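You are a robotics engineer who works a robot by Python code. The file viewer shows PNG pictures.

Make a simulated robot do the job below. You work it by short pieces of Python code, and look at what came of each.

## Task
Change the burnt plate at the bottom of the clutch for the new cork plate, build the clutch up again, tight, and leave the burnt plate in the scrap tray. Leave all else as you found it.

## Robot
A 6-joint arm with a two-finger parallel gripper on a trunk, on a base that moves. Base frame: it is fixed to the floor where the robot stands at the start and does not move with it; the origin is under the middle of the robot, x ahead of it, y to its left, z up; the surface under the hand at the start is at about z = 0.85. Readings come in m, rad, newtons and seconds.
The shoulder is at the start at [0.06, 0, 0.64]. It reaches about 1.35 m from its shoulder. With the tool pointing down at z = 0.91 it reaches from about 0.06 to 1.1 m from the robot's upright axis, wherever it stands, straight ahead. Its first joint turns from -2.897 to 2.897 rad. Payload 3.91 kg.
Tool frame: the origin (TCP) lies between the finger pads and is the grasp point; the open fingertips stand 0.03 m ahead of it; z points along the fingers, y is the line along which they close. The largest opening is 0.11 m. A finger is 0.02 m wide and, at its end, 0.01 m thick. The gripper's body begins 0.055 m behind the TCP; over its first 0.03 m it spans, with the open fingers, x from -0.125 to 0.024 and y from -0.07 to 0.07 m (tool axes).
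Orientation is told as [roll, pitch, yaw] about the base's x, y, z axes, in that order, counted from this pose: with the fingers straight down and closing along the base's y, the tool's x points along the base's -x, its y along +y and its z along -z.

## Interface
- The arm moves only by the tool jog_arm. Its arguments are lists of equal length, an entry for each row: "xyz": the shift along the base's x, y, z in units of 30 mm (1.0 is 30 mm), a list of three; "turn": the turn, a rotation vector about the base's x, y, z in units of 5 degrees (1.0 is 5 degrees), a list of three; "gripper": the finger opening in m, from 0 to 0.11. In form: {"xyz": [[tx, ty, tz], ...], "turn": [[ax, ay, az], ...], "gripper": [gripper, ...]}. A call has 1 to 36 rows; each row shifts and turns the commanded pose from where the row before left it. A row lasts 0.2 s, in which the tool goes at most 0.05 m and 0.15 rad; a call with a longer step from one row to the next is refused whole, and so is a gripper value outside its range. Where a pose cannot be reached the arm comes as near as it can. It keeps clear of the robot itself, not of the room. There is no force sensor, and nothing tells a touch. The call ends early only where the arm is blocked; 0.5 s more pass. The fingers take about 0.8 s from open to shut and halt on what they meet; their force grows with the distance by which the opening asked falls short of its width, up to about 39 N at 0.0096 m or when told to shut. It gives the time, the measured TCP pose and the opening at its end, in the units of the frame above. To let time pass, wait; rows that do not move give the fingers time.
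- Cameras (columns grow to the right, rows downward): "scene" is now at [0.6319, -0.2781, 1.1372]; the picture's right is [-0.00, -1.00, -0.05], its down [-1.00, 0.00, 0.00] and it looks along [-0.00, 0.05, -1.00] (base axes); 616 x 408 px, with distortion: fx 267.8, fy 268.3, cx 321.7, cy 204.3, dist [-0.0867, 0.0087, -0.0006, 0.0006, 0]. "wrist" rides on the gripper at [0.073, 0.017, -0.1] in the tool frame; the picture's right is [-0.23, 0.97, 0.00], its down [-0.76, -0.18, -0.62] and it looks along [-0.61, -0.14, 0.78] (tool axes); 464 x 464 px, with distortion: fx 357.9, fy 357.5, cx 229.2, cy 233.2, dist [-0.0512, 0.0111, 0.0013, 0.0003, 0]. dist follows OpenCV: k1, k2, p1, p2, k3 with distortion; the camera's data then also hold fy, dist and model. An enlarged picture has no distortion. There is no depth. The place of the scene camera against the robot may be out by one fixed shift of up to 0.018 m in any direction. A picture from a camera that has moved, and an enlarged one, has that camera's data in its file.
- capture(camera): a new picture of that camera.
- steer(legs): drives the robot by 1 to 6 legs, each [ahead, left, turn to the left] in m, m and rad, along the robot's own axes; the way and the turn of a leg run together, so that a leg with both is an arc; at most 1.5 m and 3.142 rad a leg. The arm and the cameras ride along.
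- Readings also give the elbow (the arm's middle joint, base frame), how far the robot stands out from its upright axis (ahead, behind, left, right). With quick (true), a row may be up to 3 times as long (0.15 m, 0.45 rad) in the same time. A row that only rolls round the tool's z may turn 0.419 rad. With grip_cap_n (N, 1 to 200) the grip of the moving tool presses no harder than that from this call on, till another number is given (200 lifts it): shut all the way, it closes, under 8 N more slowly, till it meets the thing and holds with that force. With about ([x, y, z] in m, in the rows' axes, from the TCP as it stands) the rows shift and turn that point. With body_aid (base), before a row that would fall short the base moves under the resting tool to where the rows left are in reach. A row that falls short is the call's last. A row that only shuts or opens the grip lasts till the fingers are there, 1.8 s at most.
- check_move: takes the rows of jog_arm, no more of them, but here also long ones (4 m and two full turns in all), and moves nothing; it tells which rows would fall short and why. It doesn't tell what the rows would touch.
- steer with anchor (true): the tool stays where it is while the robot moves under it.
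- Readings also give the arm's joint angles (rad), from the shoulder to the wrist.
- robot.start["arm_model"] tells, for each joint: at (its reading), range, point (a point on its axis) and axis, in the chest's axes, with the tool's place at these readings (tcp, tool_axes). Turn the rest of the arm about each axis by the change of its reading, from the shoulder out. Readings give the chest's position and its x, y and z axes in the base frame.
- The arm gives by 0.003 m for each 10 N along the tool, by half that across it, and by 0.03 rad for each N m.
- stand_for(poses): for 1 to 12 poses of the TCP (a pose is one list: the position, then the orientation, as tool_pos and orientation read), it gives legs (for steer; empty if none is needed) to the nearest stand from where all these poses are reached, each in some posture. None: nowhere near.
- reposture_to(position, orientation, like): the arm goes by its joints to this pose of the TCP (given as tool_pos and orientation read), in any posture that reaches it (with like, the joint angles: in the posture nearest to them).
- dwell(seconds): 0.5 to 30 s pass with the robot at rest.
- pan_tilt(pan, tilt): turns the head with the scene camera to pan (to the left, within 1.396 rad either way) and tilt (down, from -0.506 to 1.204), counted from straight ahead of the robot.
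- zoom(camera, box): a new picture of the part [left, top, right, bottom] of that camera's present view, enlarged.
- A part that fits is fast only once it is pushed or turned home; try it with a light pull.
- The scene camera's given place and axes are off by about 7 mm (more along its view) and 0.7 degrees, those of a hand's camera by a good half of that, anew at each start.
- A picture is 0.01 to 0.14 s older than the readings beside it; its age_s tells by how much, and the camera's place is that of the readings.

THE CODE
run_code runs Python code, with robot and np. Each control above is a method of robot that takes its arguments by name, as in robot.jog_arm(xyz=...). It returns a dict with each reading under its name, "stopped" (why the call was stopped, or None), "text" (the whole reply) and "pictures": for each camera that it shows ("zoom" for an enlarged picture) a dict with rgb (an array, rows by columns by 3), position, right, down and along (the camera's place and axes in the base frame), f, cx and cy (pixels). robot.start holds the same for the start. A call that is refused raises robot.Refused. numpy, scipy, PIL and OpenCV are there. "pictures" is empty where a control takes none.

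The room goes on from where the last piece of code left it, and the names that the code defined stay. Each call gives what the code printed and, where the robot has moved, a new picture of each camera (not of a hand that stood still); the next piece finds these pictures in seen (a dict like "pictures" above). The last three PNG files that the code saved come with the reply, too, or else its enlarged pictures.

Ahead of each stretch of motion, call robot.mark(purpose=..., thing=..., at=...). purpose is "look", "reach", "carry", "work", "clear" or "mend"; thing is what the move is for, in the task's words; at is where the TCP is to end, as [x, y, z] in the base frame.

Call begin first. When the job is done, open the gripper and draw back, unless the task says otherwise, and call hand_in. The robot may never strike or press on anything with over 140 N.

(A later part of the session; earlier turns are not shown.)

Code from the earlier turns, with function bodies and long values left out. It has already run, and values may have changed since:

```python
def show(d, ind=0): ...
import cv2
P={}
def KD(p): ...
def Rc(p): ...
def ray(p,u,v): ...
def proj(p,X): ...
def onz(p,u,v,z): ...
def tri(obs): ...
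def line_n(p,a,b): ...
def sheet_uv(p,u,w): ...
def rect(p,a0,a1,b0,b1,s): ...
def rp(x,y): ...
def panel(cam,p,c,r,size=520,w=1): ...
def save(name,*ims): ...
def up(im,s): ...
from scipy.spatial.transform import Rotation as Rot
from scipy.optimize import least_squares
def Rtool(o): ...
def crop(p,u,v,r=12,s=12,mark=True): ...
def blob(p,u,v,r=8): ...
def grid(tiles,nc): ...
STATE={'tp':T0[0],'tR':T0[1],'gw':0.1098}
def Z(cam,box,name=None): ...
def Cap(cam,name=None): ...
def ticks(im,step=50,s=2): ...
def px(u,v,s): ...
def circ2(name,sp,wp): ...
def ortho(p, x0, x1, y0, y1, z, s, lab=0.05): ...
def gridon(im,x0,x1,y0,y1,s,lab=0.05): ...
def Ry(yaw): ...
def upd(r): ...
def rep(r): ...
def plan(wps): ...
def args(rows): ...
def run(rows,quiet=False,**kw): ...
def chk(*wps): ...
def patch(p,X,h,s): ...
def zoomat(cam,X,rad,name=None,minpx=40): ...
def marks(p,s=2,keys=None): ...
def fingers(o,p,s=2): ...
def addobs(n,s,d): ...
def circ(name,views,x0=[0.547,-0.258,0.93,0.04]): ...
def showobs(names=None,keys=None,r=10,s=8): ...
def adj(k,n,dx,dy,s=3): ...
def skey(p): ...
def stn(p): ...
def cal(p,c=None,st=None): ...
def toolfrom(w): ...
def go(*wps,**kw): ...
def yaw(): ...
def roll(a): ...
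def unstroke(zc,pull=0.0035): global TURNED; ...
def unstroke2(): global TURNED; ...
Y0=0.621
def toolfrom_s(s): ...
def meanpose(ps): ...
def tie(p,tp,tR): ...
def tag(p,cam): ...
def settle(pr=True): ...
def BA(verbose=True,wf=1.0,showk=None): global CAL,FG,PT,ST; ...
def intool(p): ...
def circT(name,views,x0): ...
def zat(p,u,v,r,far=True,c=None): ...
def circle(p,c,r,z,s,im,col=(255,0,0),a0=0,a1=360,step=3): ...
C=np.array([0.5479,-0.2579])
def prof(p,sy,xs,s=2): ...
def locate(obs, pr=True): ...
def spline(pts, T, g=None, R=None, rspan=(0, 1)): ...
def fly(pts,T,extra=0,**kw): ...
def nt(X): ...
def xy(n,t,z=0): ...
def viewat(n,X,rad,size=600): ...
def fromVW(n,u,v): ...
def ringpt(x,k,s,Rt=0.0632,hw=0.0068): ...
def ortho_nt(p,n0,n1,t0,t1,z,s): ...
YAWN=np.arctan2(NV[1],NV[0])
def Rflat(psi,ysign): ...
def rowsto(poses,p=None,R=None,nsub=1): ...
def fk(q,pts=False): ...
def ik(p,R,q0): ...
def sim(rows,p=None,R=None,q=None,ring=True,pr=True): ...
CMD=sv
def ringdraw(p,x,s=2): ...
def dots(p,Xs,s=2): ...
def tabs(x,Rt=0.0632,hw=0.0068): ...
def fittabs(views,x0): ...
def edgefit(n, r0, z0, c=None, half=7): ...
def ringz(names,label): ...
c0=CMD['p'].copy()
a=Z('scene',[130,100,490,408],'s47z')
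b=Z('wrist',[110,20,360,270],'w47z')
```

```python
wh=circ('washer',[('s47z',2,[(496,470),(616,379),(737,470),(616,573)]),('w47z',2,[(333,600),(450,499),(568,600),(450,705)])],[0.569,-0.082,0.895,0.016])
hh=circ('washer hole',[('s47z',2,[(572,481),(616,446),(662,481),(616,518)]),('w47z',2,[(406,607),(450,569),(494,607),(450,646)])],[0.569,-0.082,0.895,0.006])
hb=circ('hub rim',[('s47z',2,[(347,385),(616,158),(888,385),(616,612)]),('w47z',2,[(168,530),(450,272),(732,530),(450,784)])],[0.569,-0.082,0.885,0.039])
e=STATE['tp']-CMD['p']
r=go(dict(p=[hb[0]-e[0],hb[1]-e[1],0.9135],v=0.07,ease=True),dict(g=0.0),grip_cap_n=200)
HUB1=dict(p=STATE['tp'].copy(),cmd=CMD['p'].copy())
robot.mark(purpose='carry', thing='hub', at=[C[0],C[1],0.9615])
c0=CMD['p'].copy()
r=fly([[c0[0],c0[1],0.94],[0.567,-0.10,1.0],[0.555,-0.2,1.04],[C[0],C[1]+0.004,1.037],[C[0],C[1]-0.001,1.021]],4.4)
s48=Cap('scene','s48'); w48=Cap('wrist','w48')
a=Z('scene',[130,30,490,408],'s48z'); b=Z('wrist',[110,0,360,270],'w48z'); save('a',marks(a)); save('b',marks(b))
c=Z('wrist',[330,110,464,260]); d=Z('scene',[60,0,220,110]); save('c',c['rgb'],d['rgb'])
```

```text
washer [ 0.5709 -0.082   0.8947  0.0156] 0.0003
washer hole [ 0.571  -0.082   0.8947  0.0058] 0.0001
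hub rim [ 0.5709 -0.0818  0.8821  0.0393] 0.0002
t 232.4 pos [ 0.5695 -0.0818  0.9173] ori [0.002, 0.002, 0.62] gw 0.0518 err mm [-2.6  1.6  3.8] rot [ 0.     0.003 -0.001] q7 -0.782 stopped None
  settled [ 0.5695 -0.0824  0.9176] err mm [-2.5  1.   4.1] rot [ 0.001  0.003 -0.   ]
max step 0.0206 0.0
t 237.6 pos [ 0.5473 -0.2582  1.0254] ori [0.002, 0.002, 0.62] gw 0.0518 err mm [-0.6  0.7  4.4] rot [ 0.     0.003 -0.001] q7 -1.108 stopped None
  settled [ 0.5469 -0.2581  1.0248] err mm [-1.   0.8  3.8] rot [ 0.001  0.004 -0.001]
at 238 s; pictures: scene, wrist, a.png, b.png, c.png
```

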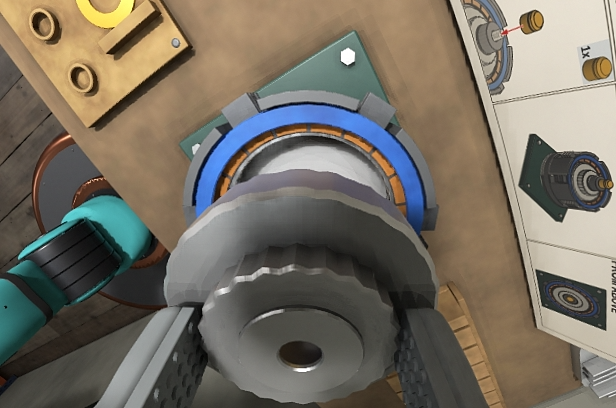

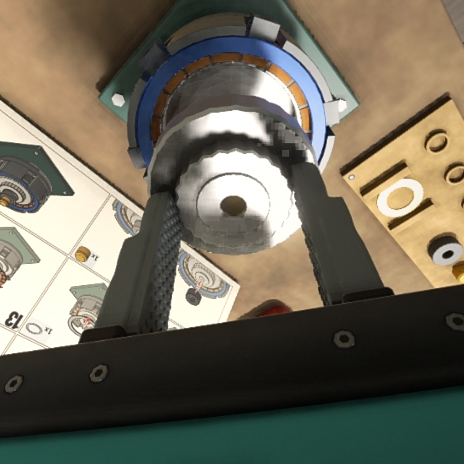

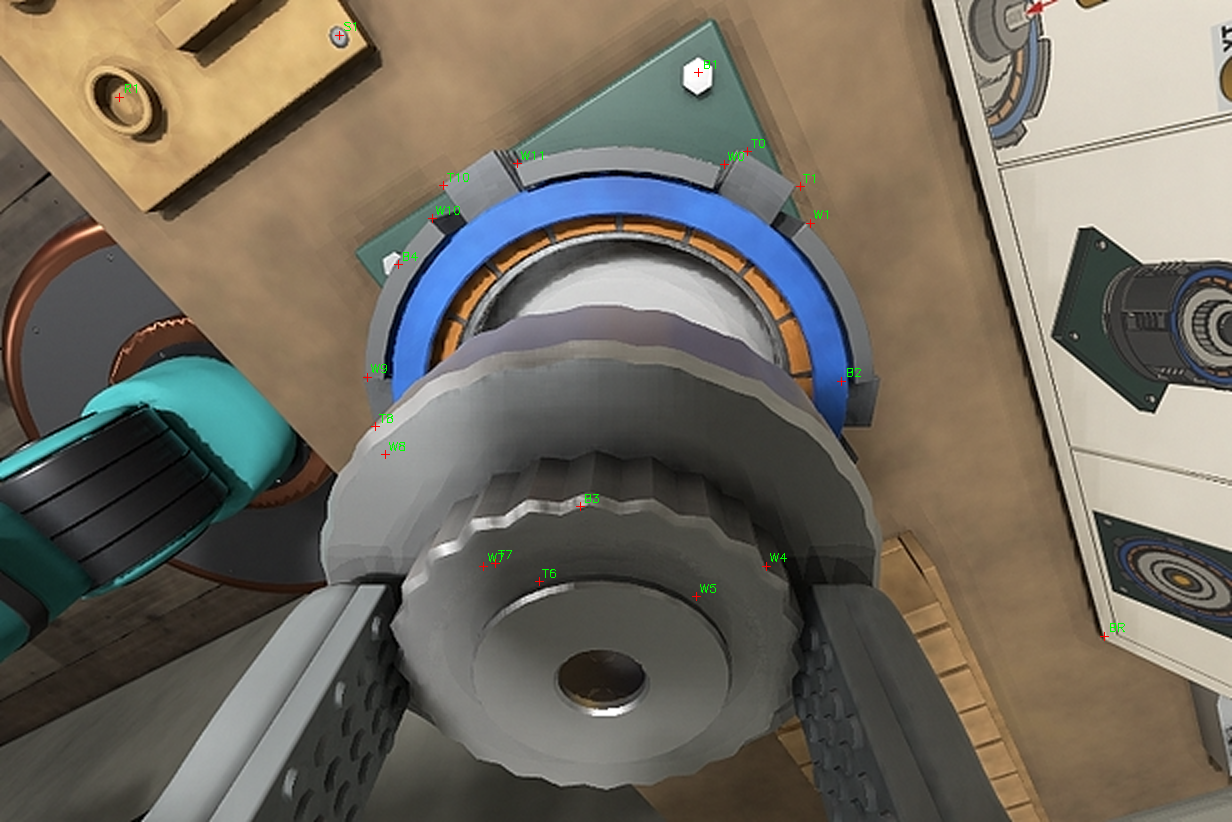

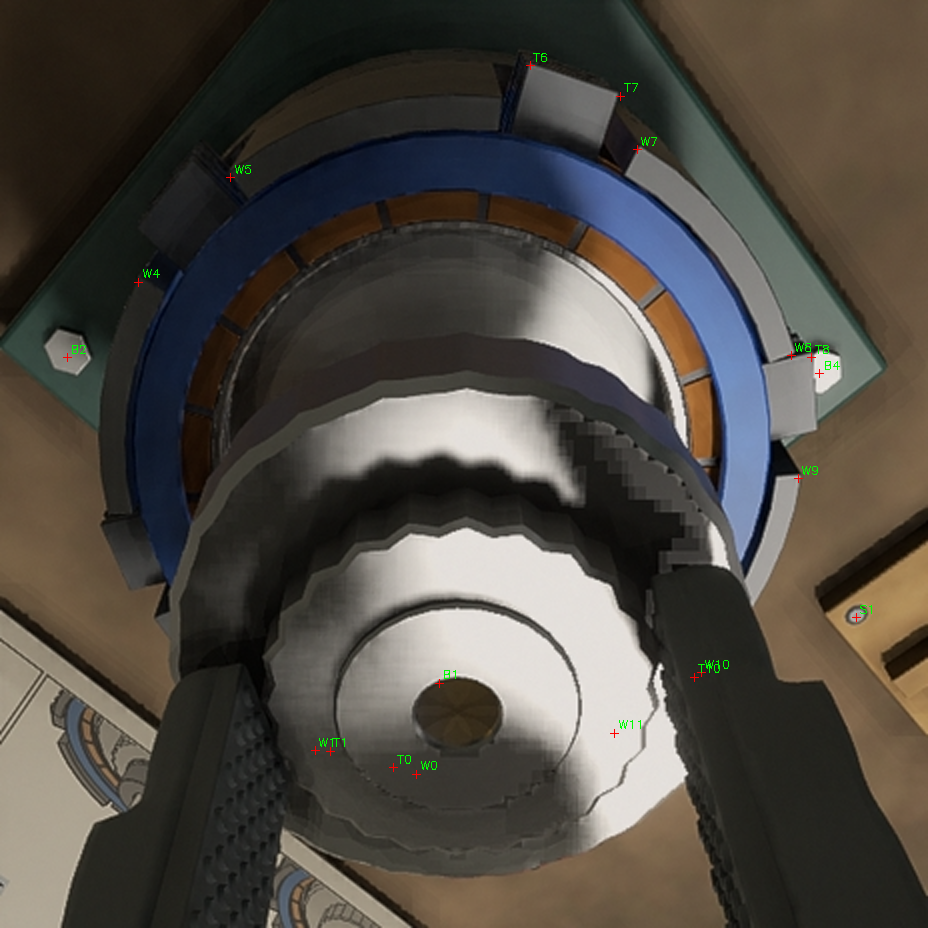

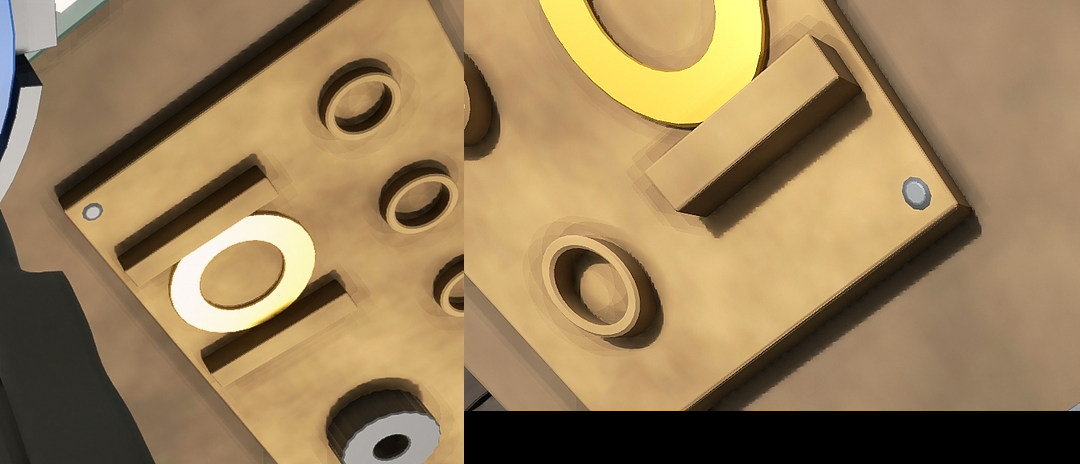

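```python
HB=xy(0.652,0.14)
robot.mark(purpose='mend', thing='hub', at=[HB[0],HB[1],0.902])
r=fly([[0.565,-0.238,1.028],[0.622,-0.175,1.01],[HB[0]-0.002,HB[1]-0.004,0.96],[HB[0],HB[1],0.93],[HB[0],HB[1],0.8975]],3.4,extra=1)
HUBP2=dict(p=STATE['tp'].copy(),cmd=CMD['p'].copy())
s49=Cap('scene','s49'); w49=Cap('wrist','w49')
```

```text
max step 0.0231 0.0
t 241.5 pos [ 0.6523 -0.1371  0.9015] ori [0.002, 0.002, 0.62] gw 0.0518 err mm [0.  1.7 4. ] rot [ 0.     0.003 -0.001] q7 -0.85 stopped None
  settled [ 0.6518 -0.1379  0.9012] err mm [-0.5  0.9  3.7] rot [ 0.001  0.003 -0.001]
at 241 s; pictures: scene, wrist
```

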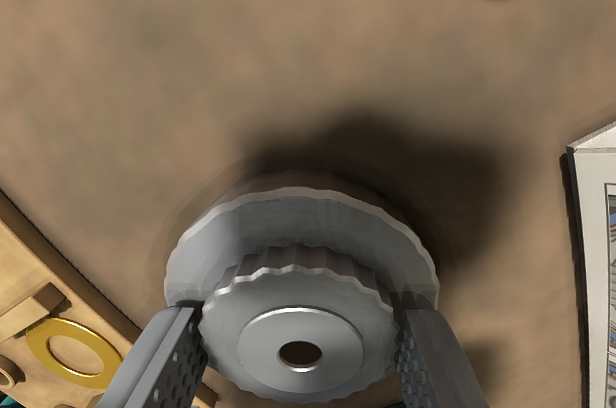

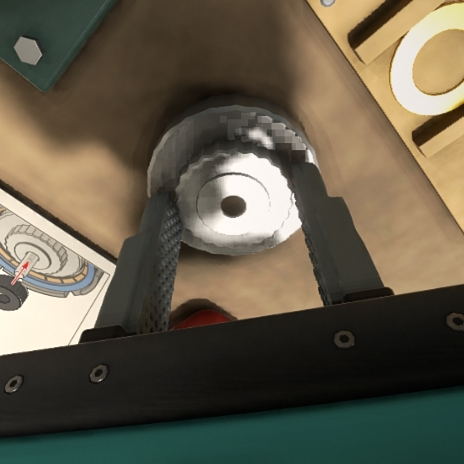

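```python
bw=circ('brass washer',[('s49',1,[(26.5,339),(55,319),(121,368),(98,388),(60,374),(95,337)]),('w49',1,[(391,78),(410,32),(430,115),(455,3)]),('w48',1,[(378,200),(422,190),(400,179),(398,217)])],[0.571,-0.082,0.859,0.02])
r=go(dict(d=[0,0,-0.002],n=1))
HUBP2=dict(p=STATE['tp'].copy(),cmd=CMD['p'].copy())
robot.mark(purpose='clear', thing='hub', at=[HB[0],HB[1],0.93])
r=go(dict(g=0.066,d=[0,0,0.0015],n=2),quiet=True)
YW=YAWN+np.pi/2
robot.mark(purpose='reach', thing='brass washer', at=[bw[0],bw[1],0.887])
c0=CMD['p'].copy()
r=fly([[c0[0],c0[1],0.918],[0.635,-0.128,0.937],[0.59,-0.096,0.937],[bw[0],bw[1]-0.001,0.92],[bw[0],bw[1]-0.001,0.903]],2.6,R=Ry(YW),rspan=(0.15,0.9),g=lambda s:0.066 if s<0.3 else 0.052)
s50=Cap('scene','s50'); w50=Cap('wrist','w50')
a=Z('scene',[150,170,470,400],'s50z'); b=Z('wrist',[130,70,340,280],'w50z'); save('a',up(a['rgb'],2)); save('b',up(b['rgb'],2))
```

```text
brass washer [ 0.5712 -0.082   0.8587  0.0203] 0.0012
t 241.8 pos [ 0.6523 -0.137   0.9015] ori [0.002, 0.002, 0.62] gw 0.0518 err mm [0.  1.8 6. ] rot [ 0.     0.003 -0.001] q7 -0.85 stopped None
  settled [ 0.6519 -0.1378  0.9012] err mm [-0.4  1.   5.7] rot [ 0.001  0.003 -0.001]
max step 0.0183 0.081
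t 246.1 pos [ 0.5696 -0.0815  0.906 ] ori [0.003, 0.0, 1.152] gw 0.0518 err mm [-1.6  1.5  3. ] rot [0.001 0.003 0.002] q7 -1.312 stopped None
  settled [ 0.5695 -0.0821  0.9062] err mm [-1.7  0.9  3.2] rot [0.002 0.001 0.003]
at 246 s; pictures: scene, wrist, a.png, b.png
```

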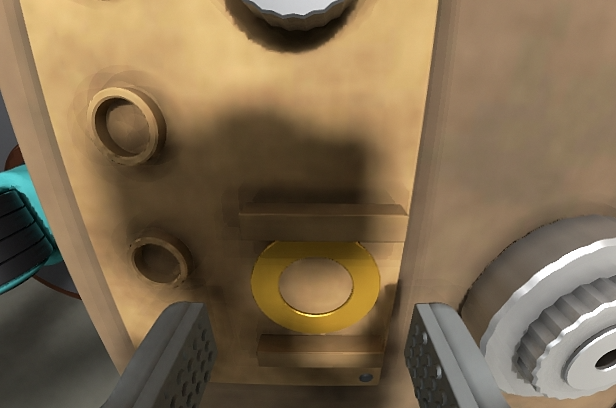

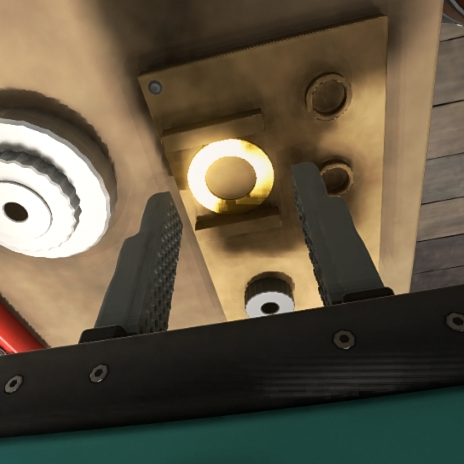

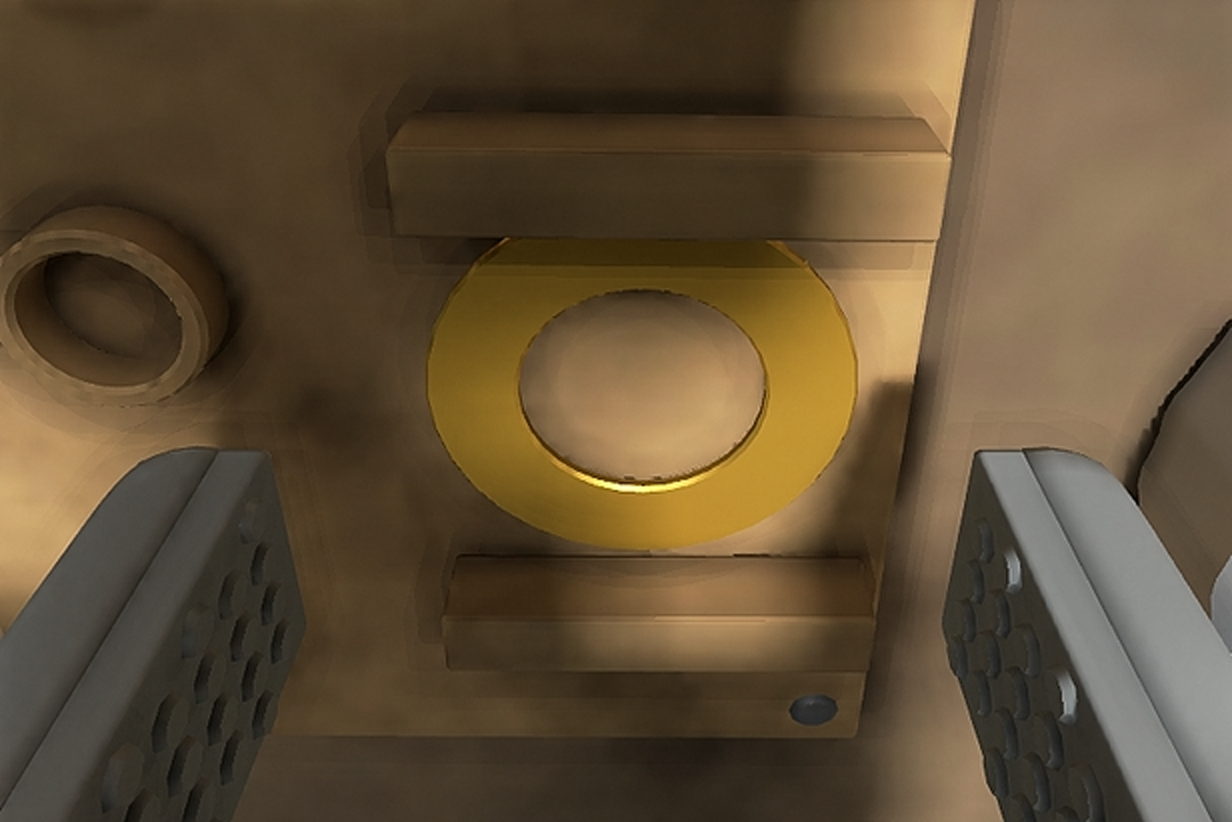

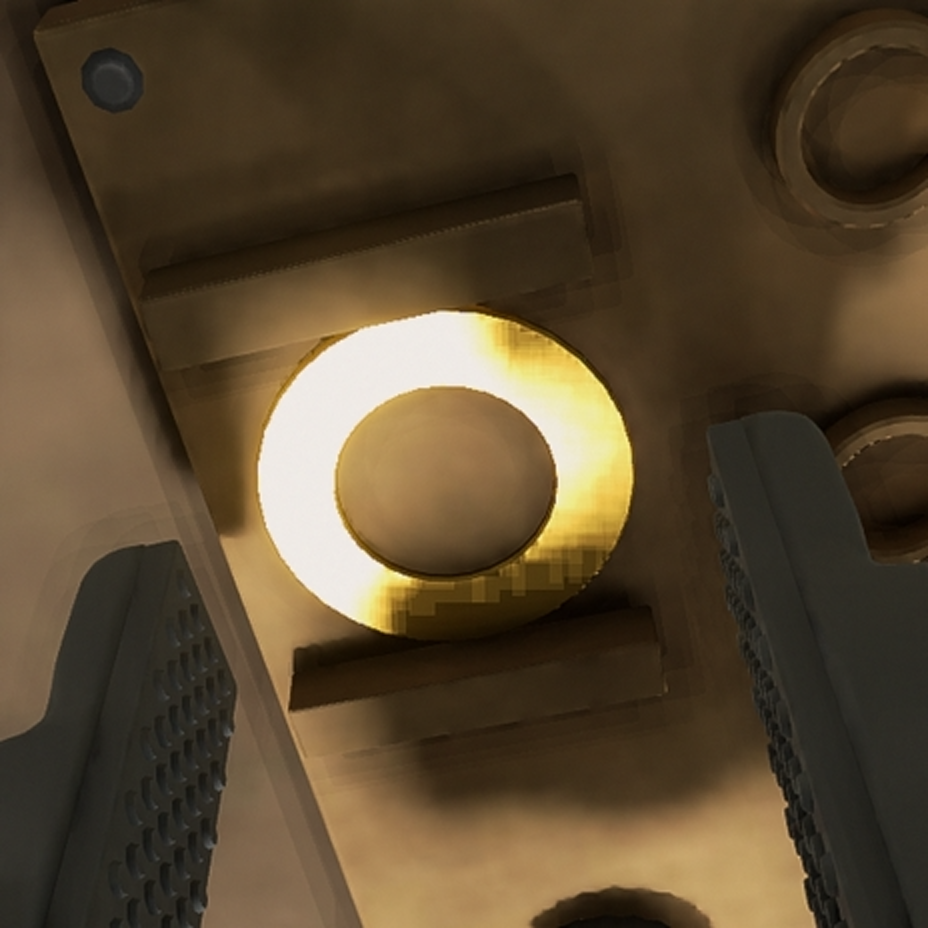

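```python
bw=circ('brass out',[('s50z',2,[(426,378),(858,378),(642,549),(490,255),(795,255)]),('w50z',2,[(258,475),(633,472),(446,309),(446,641)])],[0.571,-0.082,0.859,0.02])
bi=circ('brass in',[('s50z',2,[(517,385),(770,385),(642,289),(642,493)]),('w50z',2,[(335,482),(558,482),(446,385),(446,581)])],[0.571,-0.082,0.859,0.012])
e=STATE['tp']-CMD['p']
r=go(dict(p=[bw[0]-e[0]+0.0004,bw[1]-e[1],0.8825],g=0.048,v=0.06,ease=True),dict(g=0.0),grip_cap_n=9)
BW0=dict(p=STATE['tp'].copy(),cmd=CMD['p'].copy())
robot.mark(purpose='carry', thing='brass washer', at=[C[0],C[1],0.941])
r=go(dict(d=[0,0,0.02],v=0.05))
s51=Cap('scene','s51'); w51=Cap('wrist','w51')
a=Z('scene',[150,200,470,408],'s51z'); b=Z('wrist',[130,90,340,300],'w51z'); save('a',up(a['rgb'],2)); save('b',up(b['rgb'],2))
```

```text
brass out [ 0.5707 -0.0821  0.8594  0.0207] 0.0001
brass in [ 0.5706 -0.0823  0.8597  0.0123] 0.0002
t 248.0 pos [ 0.5731 -0.0796  0.887 ] ori [0.001, 0.002, 1.152] gw 0.0413 err mm [0.3 3.5 4.5] rot [-0.001  0.002  0.002] q7 -1.307 stopped None
  settled [ 0.5726 -0.0804  0.8879] err mm [-0.2  2.7  5.4] rot [-0.002  0.     0.003]
t 249.5 pos [ 0.573  -0.0809  0.9064] ori [0.003, 0.002, 1.152] gw 0.0408 err mm [0.2 2.2 3.9] rot [-0.001  0.004  0.002] q7 -1.309 stopped None
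  settled [ 0.573  -0.0808  0.9065] err mm [0.2 2.3 4. ] rot [-0.     0.001  0.002]
at 250 s; pictures: scene, wrist, a.png, b.png
```

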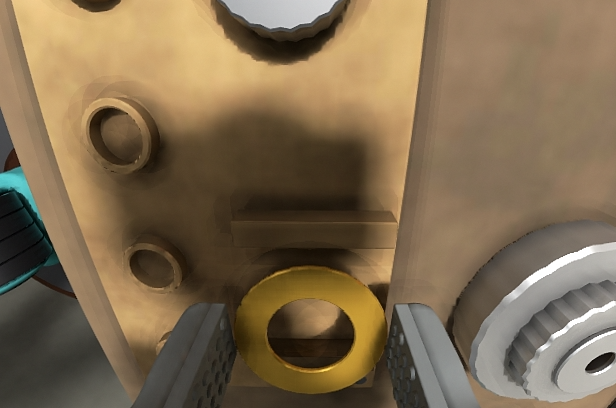

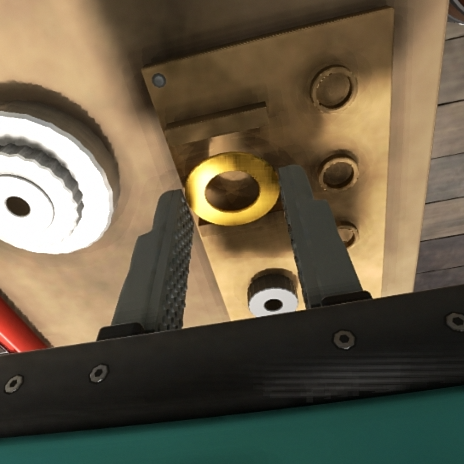

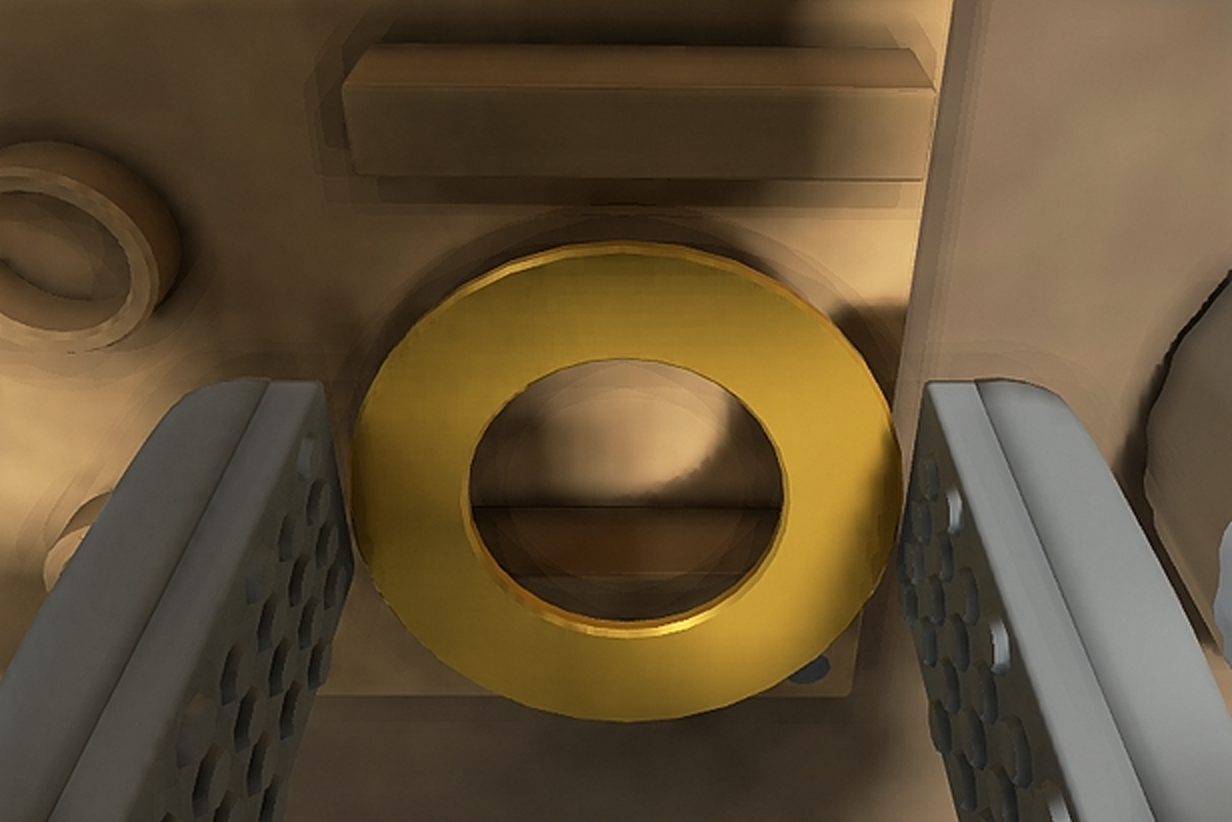

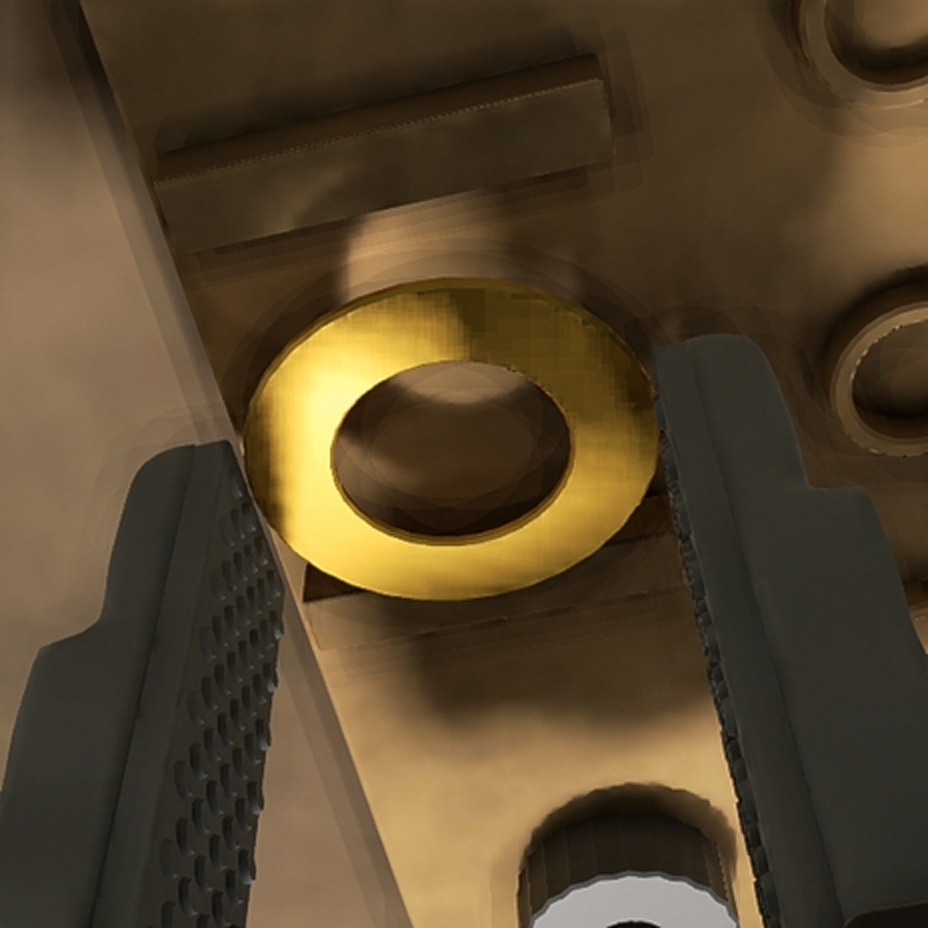

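```python
import inspect
vo=[('s51z',2,[(351,490),(903,490),(625,252),(625,721)]),('w51z',2,[(244,445),(660,440),(452,286),(445,600)])]
vi=[('s51z',2,[(462,497),(790,497),(625,358),(625,637)]),('w51z',2,[(331,455),(576,445),(455,360),(450,546)])]
circT('outer',vo,[0,0,0.028,0.0207]); circT('hole',vi,[0,0,0.028,0.0123])
for n in ['s51z','w51z']: print(n,P[n]['rgb'].shape,P[n]['f'])
save('a',up(P['s51z']['rgb'],2)); save('b',up(P['w51z']['rgb'],2))
```

```text
outer [0.0029 0.     0.0286 0.0207] 0.0038
hole [0.0025 0.0001 0.0294 0.0124] 0.0022
s51z (411, 616, 3) 470.0
w51z (464, 464, 3) 780.3
at 250 s; pictures: a.png, b.png
```

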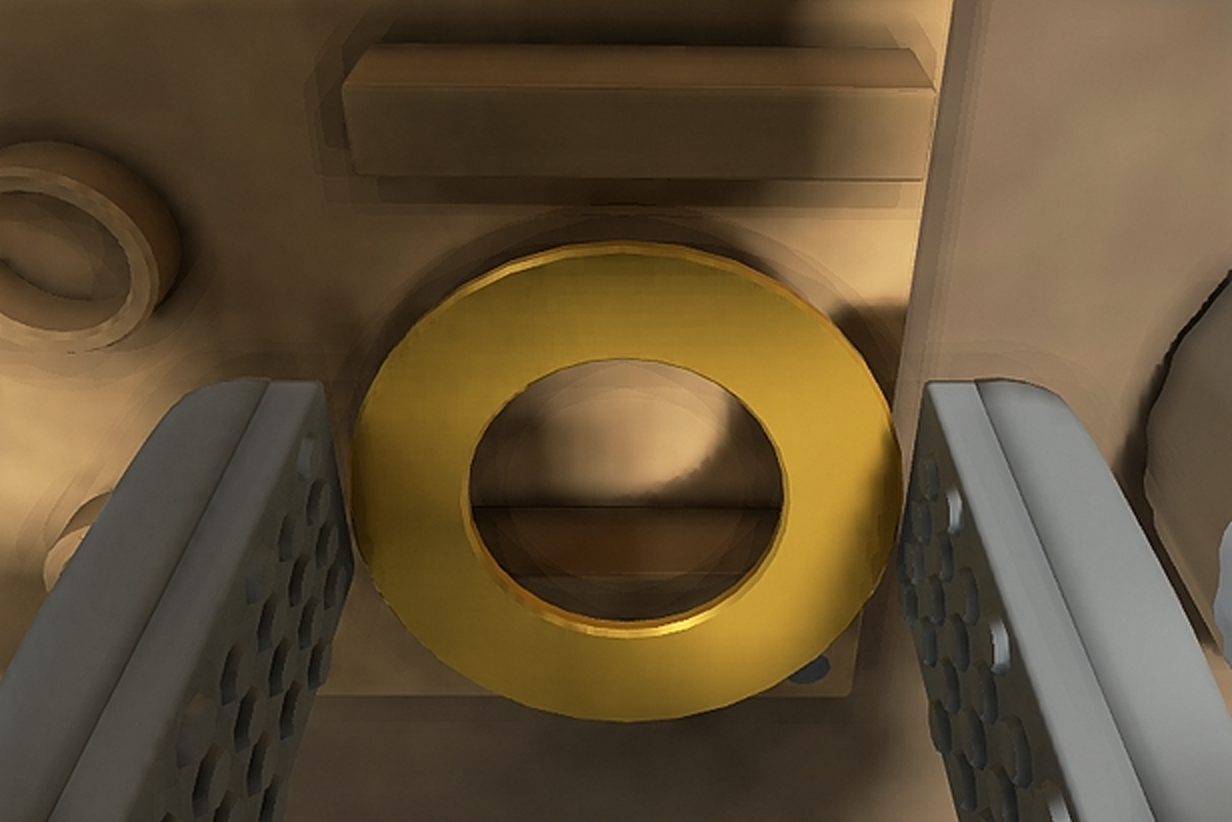

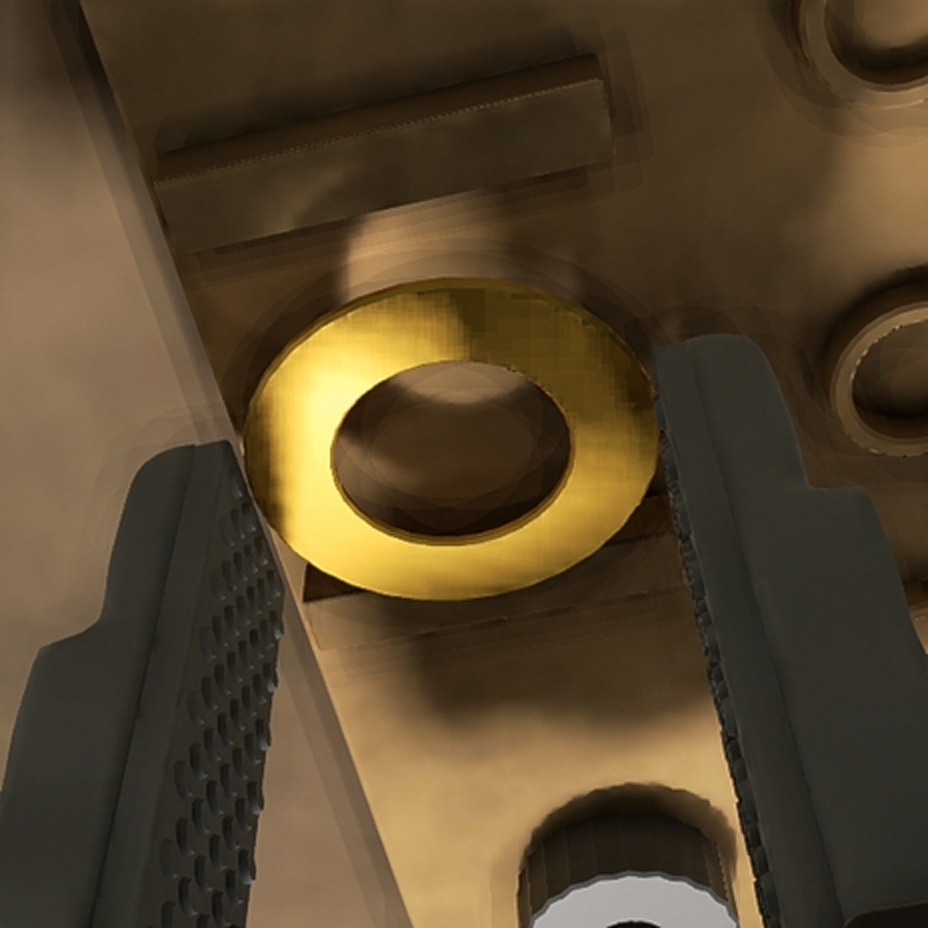

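```python
def circT2(views_list,x0):
    # views_list: list of (views, radius index); x=[x,y,z,ax,ay,r0,r1]
    def res(x):
        n=np.array([x[3],x[4],1.]); n/=np.linalg.norm(n); out=[]
        for views,k in views_list:
            for nm,s,pts in views:
                p=intool(P[nm])
                for q in pts:
                    o,d=ray(p,*px(*q,s)); t=(x[:3]-o)@n/(d@n); X=o+t*d
                    out.append(np.linalg.norm(X-x[:3])-x[5+k])
        return np.array(out)
    s=least_squares(res,x0,x_scale=[.001]*3+[.05]*2+[.001]*2); print(s.x,np.abs(s.fun).max().round(4),np.round(s.fun*1000,1)); return s.x
vo=[('s51z',2,[(353,490),(901,490),(625,253),(625,721),(440,305),(810,310),(420,640),(830,645)]),('w51z',2,[(245,445),(659,430),(452,286),(445,600),(300,335),(600,325),(300,555),(600,540)])]
vi=[('s51z',2,[(462,497),(790,497),(625,358),(625,637)]),('w51z',2,[(331,455),(576,445),(455,360),(450,546)])]
x=circT2([(vo,0),(vi,1)],[0,0,0.028,0,0,0.0207,0.0123])
print('tilt deg',np.degrees(np.arctan(x[3])),np.degrees(np.arctan(x[4])))
```

```text
[ 0.0023 -0.      0.03    0.1686 -0.0146  0.0207  0.0123] 0.0005 [-0.2 -0.1 -0.2  0.   0.3  0.1  0.1 -0.2  0.   0.1 -0.2  0.1  0.5  0.   0.  -0.5  0.1 -0.1 -0.1  0.1 -0.1  0.1 -0.2  0.2]
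tilt deg 9.570674269686922 -0.8344818778080461
at 250 s; pictures: none, as the robot has not moved
```

```python
WC=np.array([0.0023,0,0.0305]); nW=np.array([0.1686,-0.0146,1.]); nW/=np.linalg.norm(nW)
ax=np.cross(nW,[0,0,1.]); Rt=Rot.from_rotvec(ax/np.linalg.norm(ax)*np.arccos(nW[2])).as_matrix()
RW=Ry(Y0)@Rt; print(RW@nW, RW@WC)
off=np.array([0.0,0.0015,0.003])
def wpos(z): return np.array([C[0],C[1],z])-RW@WC-off
robot.mark(purpose='carry',thing='brass washer',at=[float(v) for v in wpos(0.914)+off])
a=wpos(0.985); b=wpos(0.950)
fly([(0.5725,-0.090,0.950),(0.560,-0.175,1.010),(a[0],a[1]+0.008,a[2]+0.002),(a[0],a[1],a[2]-0.012),b],3.6,R=RW,rspan=(0.12,0.75))
print(STATE['r']['gripper_opening'] if 'gripper_opening' in STATE['r'] else STATE['gw'])
s=Cap('scene','s52'); w=Cap('wrist','w52')
def zb(p,X,h,asp=1.0):
    u,v=proj(cal(p),X)[0]; return [u-h*asp,v-h,u+h*asp,v+h]
X=[C[0],C[1],0.945]
sz=Z('scene',zb(s,X,70,1.5),'s52z'); wz=Z('wrist',zb(w,X,95),'w52z')
save('a',up(sz['rgb'],2)); save('b',up(wz['rgb'],2)); save('c',marks(s),marks(w,1.5))
```

```text
[ 0.  0. -1.] [ 0.002   0.002  -0.0305]
max step 0.0252 0.073
t 253.9 pos [ 0.5456 -0.2599  0.9794] ori [0.015, -0.169, 0.622] gw 0.0408 err mm [-0.3  1.5  1.9] rot [ 0.001 -0.001  0.002] q7 -1.21 stopped None
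  settled [ 0.5447 -0.2601  0.9799] err mm [-1.2  1.3  2.5] rot [ 0.001 -0.002  0.001]
0.0408
at 254 s; pictures: scene, wrist, a.png, b.png, c.png
```

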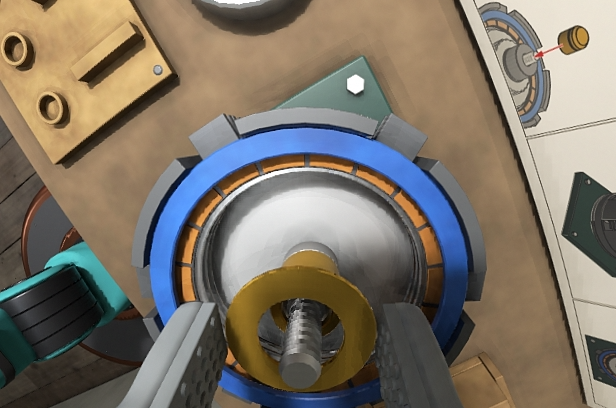

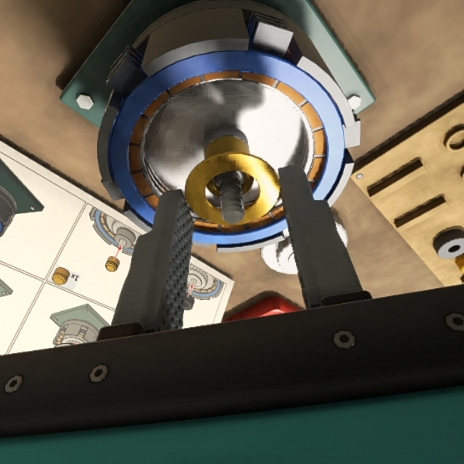

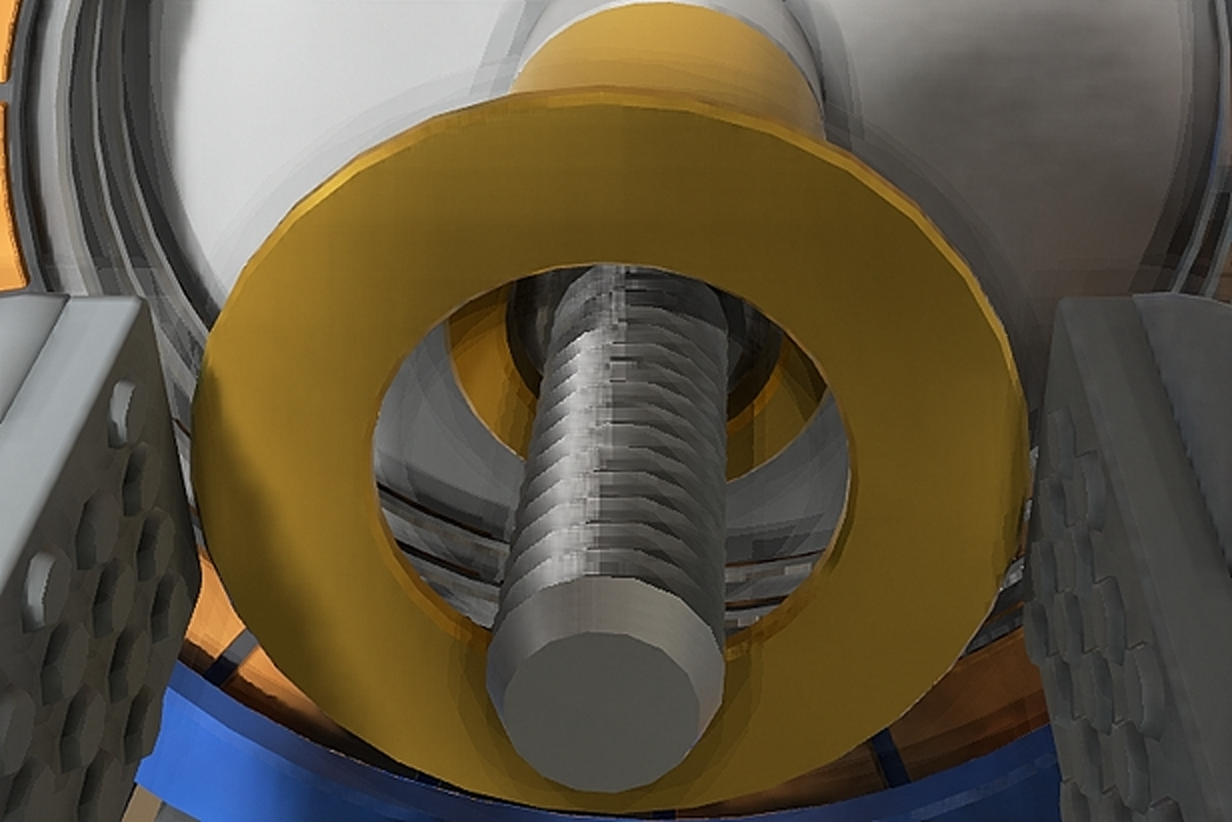

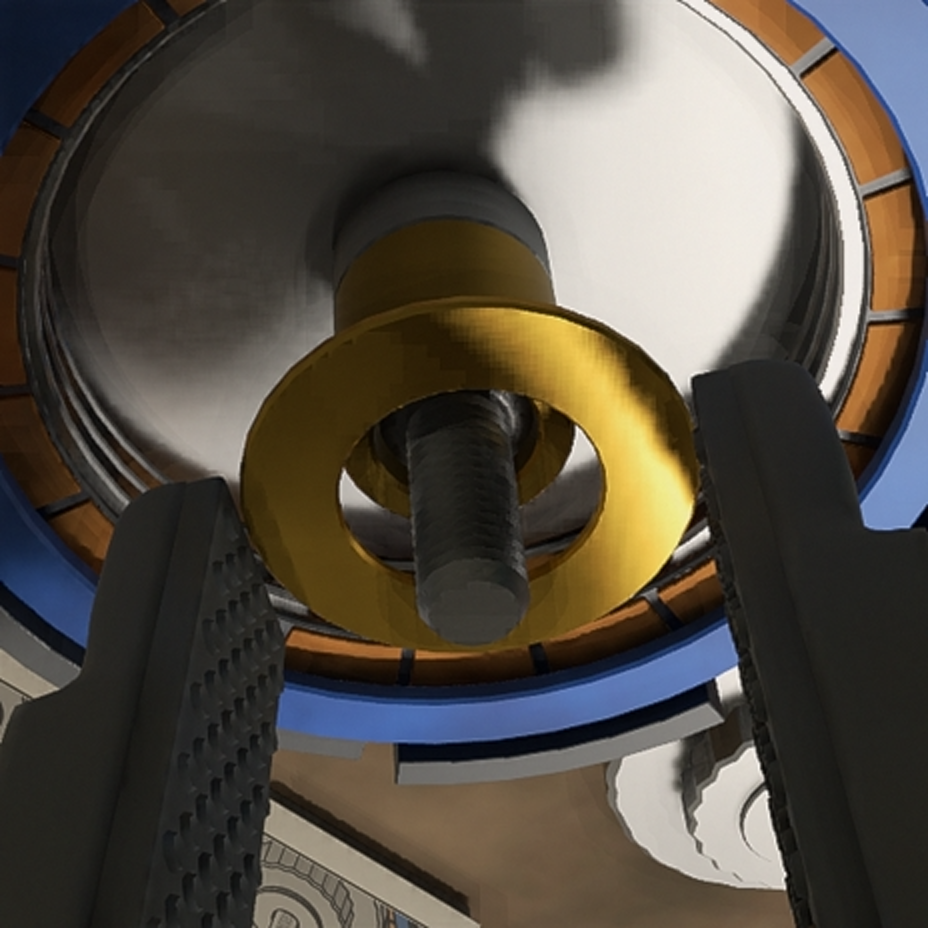

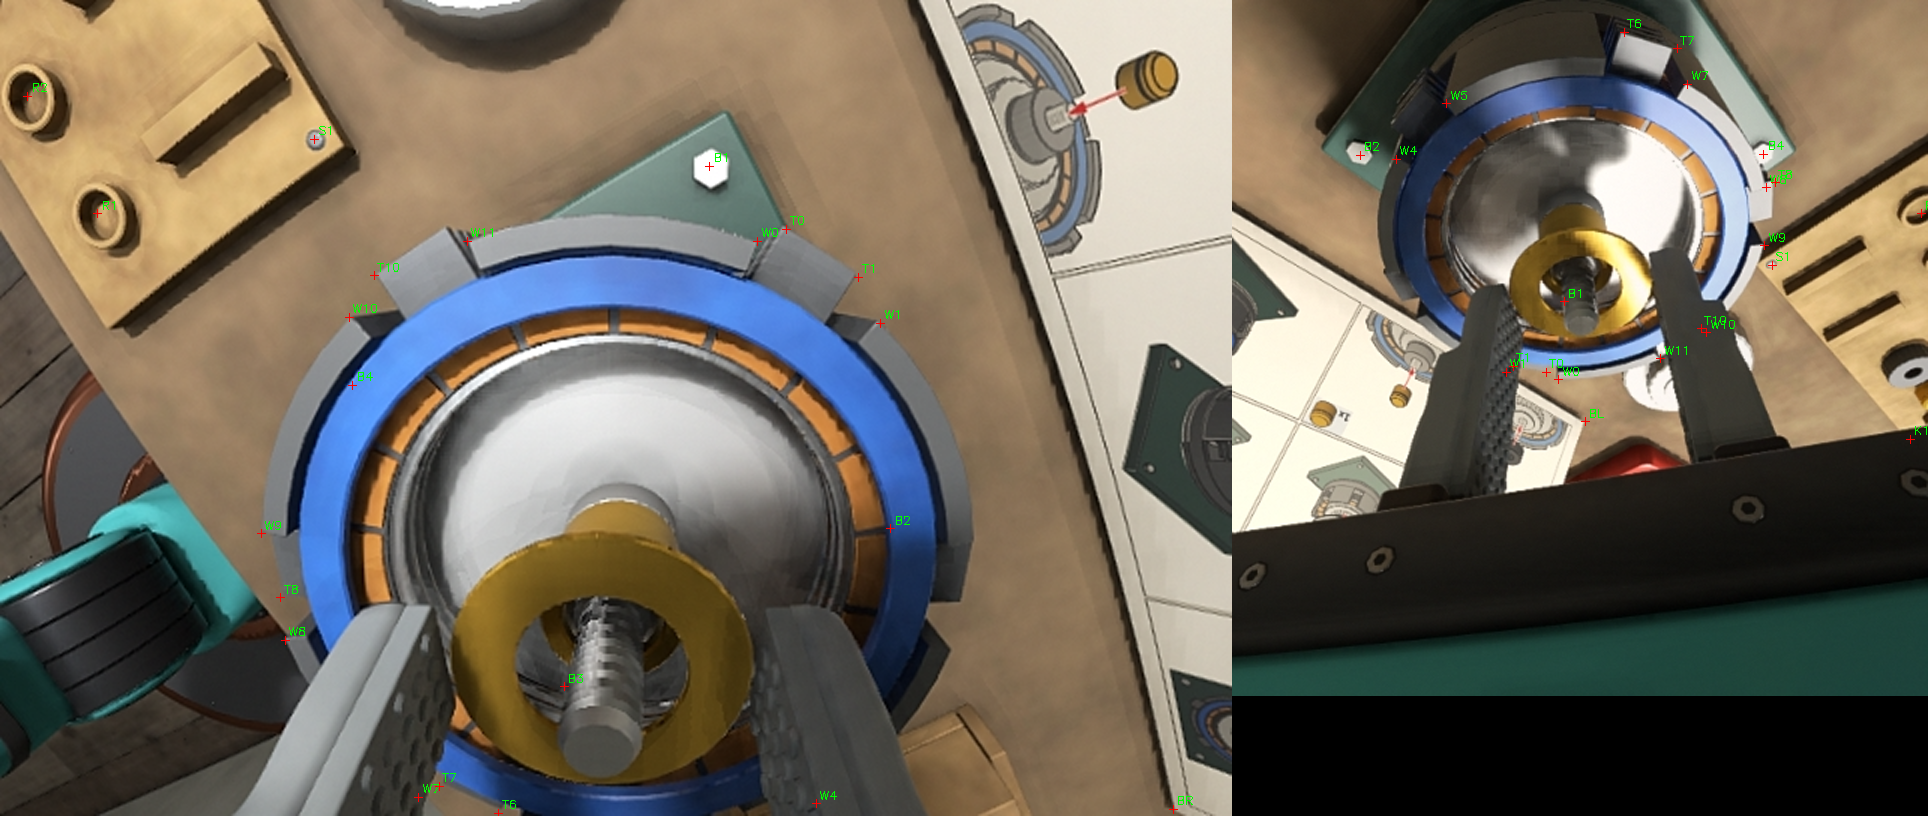

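```python
wo=circ('washer outer',[('s52z',2,[(194,440),(1029,440),(615,99),(612,810),(300,215),(930,215),(300,700),(920,690)]),('w52z',2,[(244,490),(697,478),(470,306),(400,645),(560,638)])],x0=[0.547,-0.258,0.95,0.0207])
wi=circ('washer hole',[('s52z',2,[(365,455),(858,455),(615,263),(450,628),(770,635)]),('w52z',2,[(337,490),(607,478),(470,390)])],x0=[0.547,-0.258,0.95,0.0123])
bt=circ('bush top',[('s52z',2,[(447,335),(475,415),(520,455),(740,478),(800,435),(822,395)]),('w52z',2,[(347,465),(375,500),(410,516),(525,505),(560,478),(577,435)])],x0=[0.547,-0.258,0.941,0.0113])
sh=circ('shaft top',[('s52z',2,[(504,705),(703,712),(603,632),(603,791)]),('w52z',2,[(429,612),(519,606),(474,578),(474,644)])],x0=[0.547,-0.258,0.965,0.004])
bb=circ('bush bottom',[('s52z',2,[(520,72),(570,20),(650,3),(730,18),(800,75)]),('w52z',2,[(340,280),(380,235),(440,218),(500,228),(545,262)])],x0=[0.547,-0.258,0.915,0.0113])
cb=circ('collar bottom',[('w52z',2,[(334,245),(370,192),(435,170),(500,182),(543,225)]),('s52',2,[(580,500),(620,484),(660,497)])],x0=[0.547,-0.258,0.909,0.0113])
```

```text
washer outer [ 0.5468 -0.258   0.9501  0.0206] 0.0005
washer hole [ 0.5468 -0.2581  0.9502  0.0122] 0.0001
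bush top [ 0.5483 -0.2581  0.9398  0.0112] 0.0003
shaft top [ 0.5479 -0.2584  0.9639  0.0039] 0.0001
bush bottom [ 0.5482 -0.2583  0.9208  0.0116] 0.0003
collar bottom [ 0.5482 -0.2584  0.9122  0.0116] 0.0001
at 254 s; pictures: none, as the robot has not moved
```

```python
go(dict(d=[0.0014,-0.0002,-0.003],n=2),dict(d=[0,0,-0.012],v=0.02),dict(d=[0,0,-0.0185],v=0.035))
s=Cap('scene','s53'); w=Cap('wrist','w53')
X=[C[0],C[1],0.925]
sz=Z('scene',zb(s,X,80,1.5),'s53z'); wz=Z('wrist',zb(w,X,100),'w53z')
save('a',up(sz['rgb'],2)); save('b',up(wz['rgb'],2))
```

```text
t 256.1 pos [ 0.5461 -0.2565  0.9485] ori [0.019, -0.17, 0.619] gw 0.029 err mm [-1.2  5.1  4.5] rot [ 0.005  0.    -0.   ] q7 -1.215 stopped None
  settled [ 0.5454 -0.2569  0.9481] err mm [-1.9  4.7  4.1] rot [0.005 0.001 0.001]
Traceback (most recent call last):
  File "code101", line 4, in <module>
    sz=Z('scene',zb(s,X,80,1.5),'s53z'); wz=Z('wrist',zb(w,X,100),'w53z')
  File "code14", line 6, in Z
    z=tag(robot.zoom(camera=cam,box=[int(b) for b in box])['pictures']['zoom'],cam)
          ~~~~~~~~~~^^^^^^^^^^^^^^^^^^^^^^^^^^^^^^^^^^^^^^
Refused: 439 is not a number from 0 to 408
at 256 s; pictures: scene, wrist
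```

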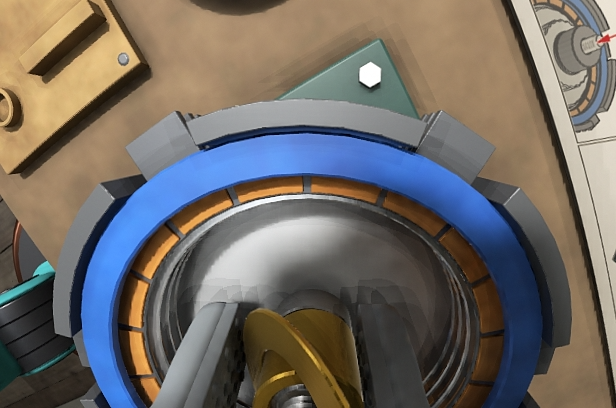

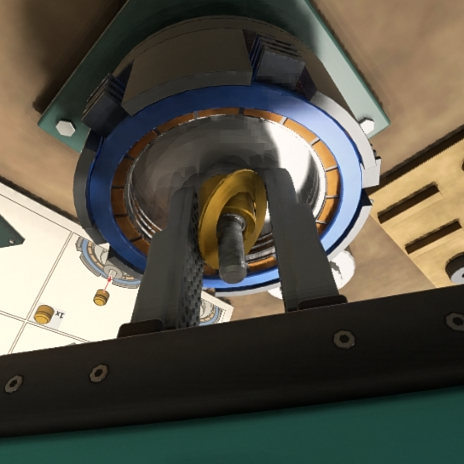

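```python
def zb(p,X,h,asp=1.0):
    u,v=proj(cal(p),X)[0]; H,W=p['rgb'].shape[:2]
    u=np.clip(u,h*asp,W-h*asp); v=np.clip(v,h,H-h); return [u-h*asp,v-h,u+h*asp,v+h]
sz=Z('scene',zb(s,X,70,1.5),'s53z'); wz=Z('wrist',zb(w,[C[0],C[1],0.94],70),'w53z')
save('a',up(sz['rgb'],2)); save('b',up(wz['rgb'],2))
```

```text
at 258 s; pictures: a.png, b.png
```

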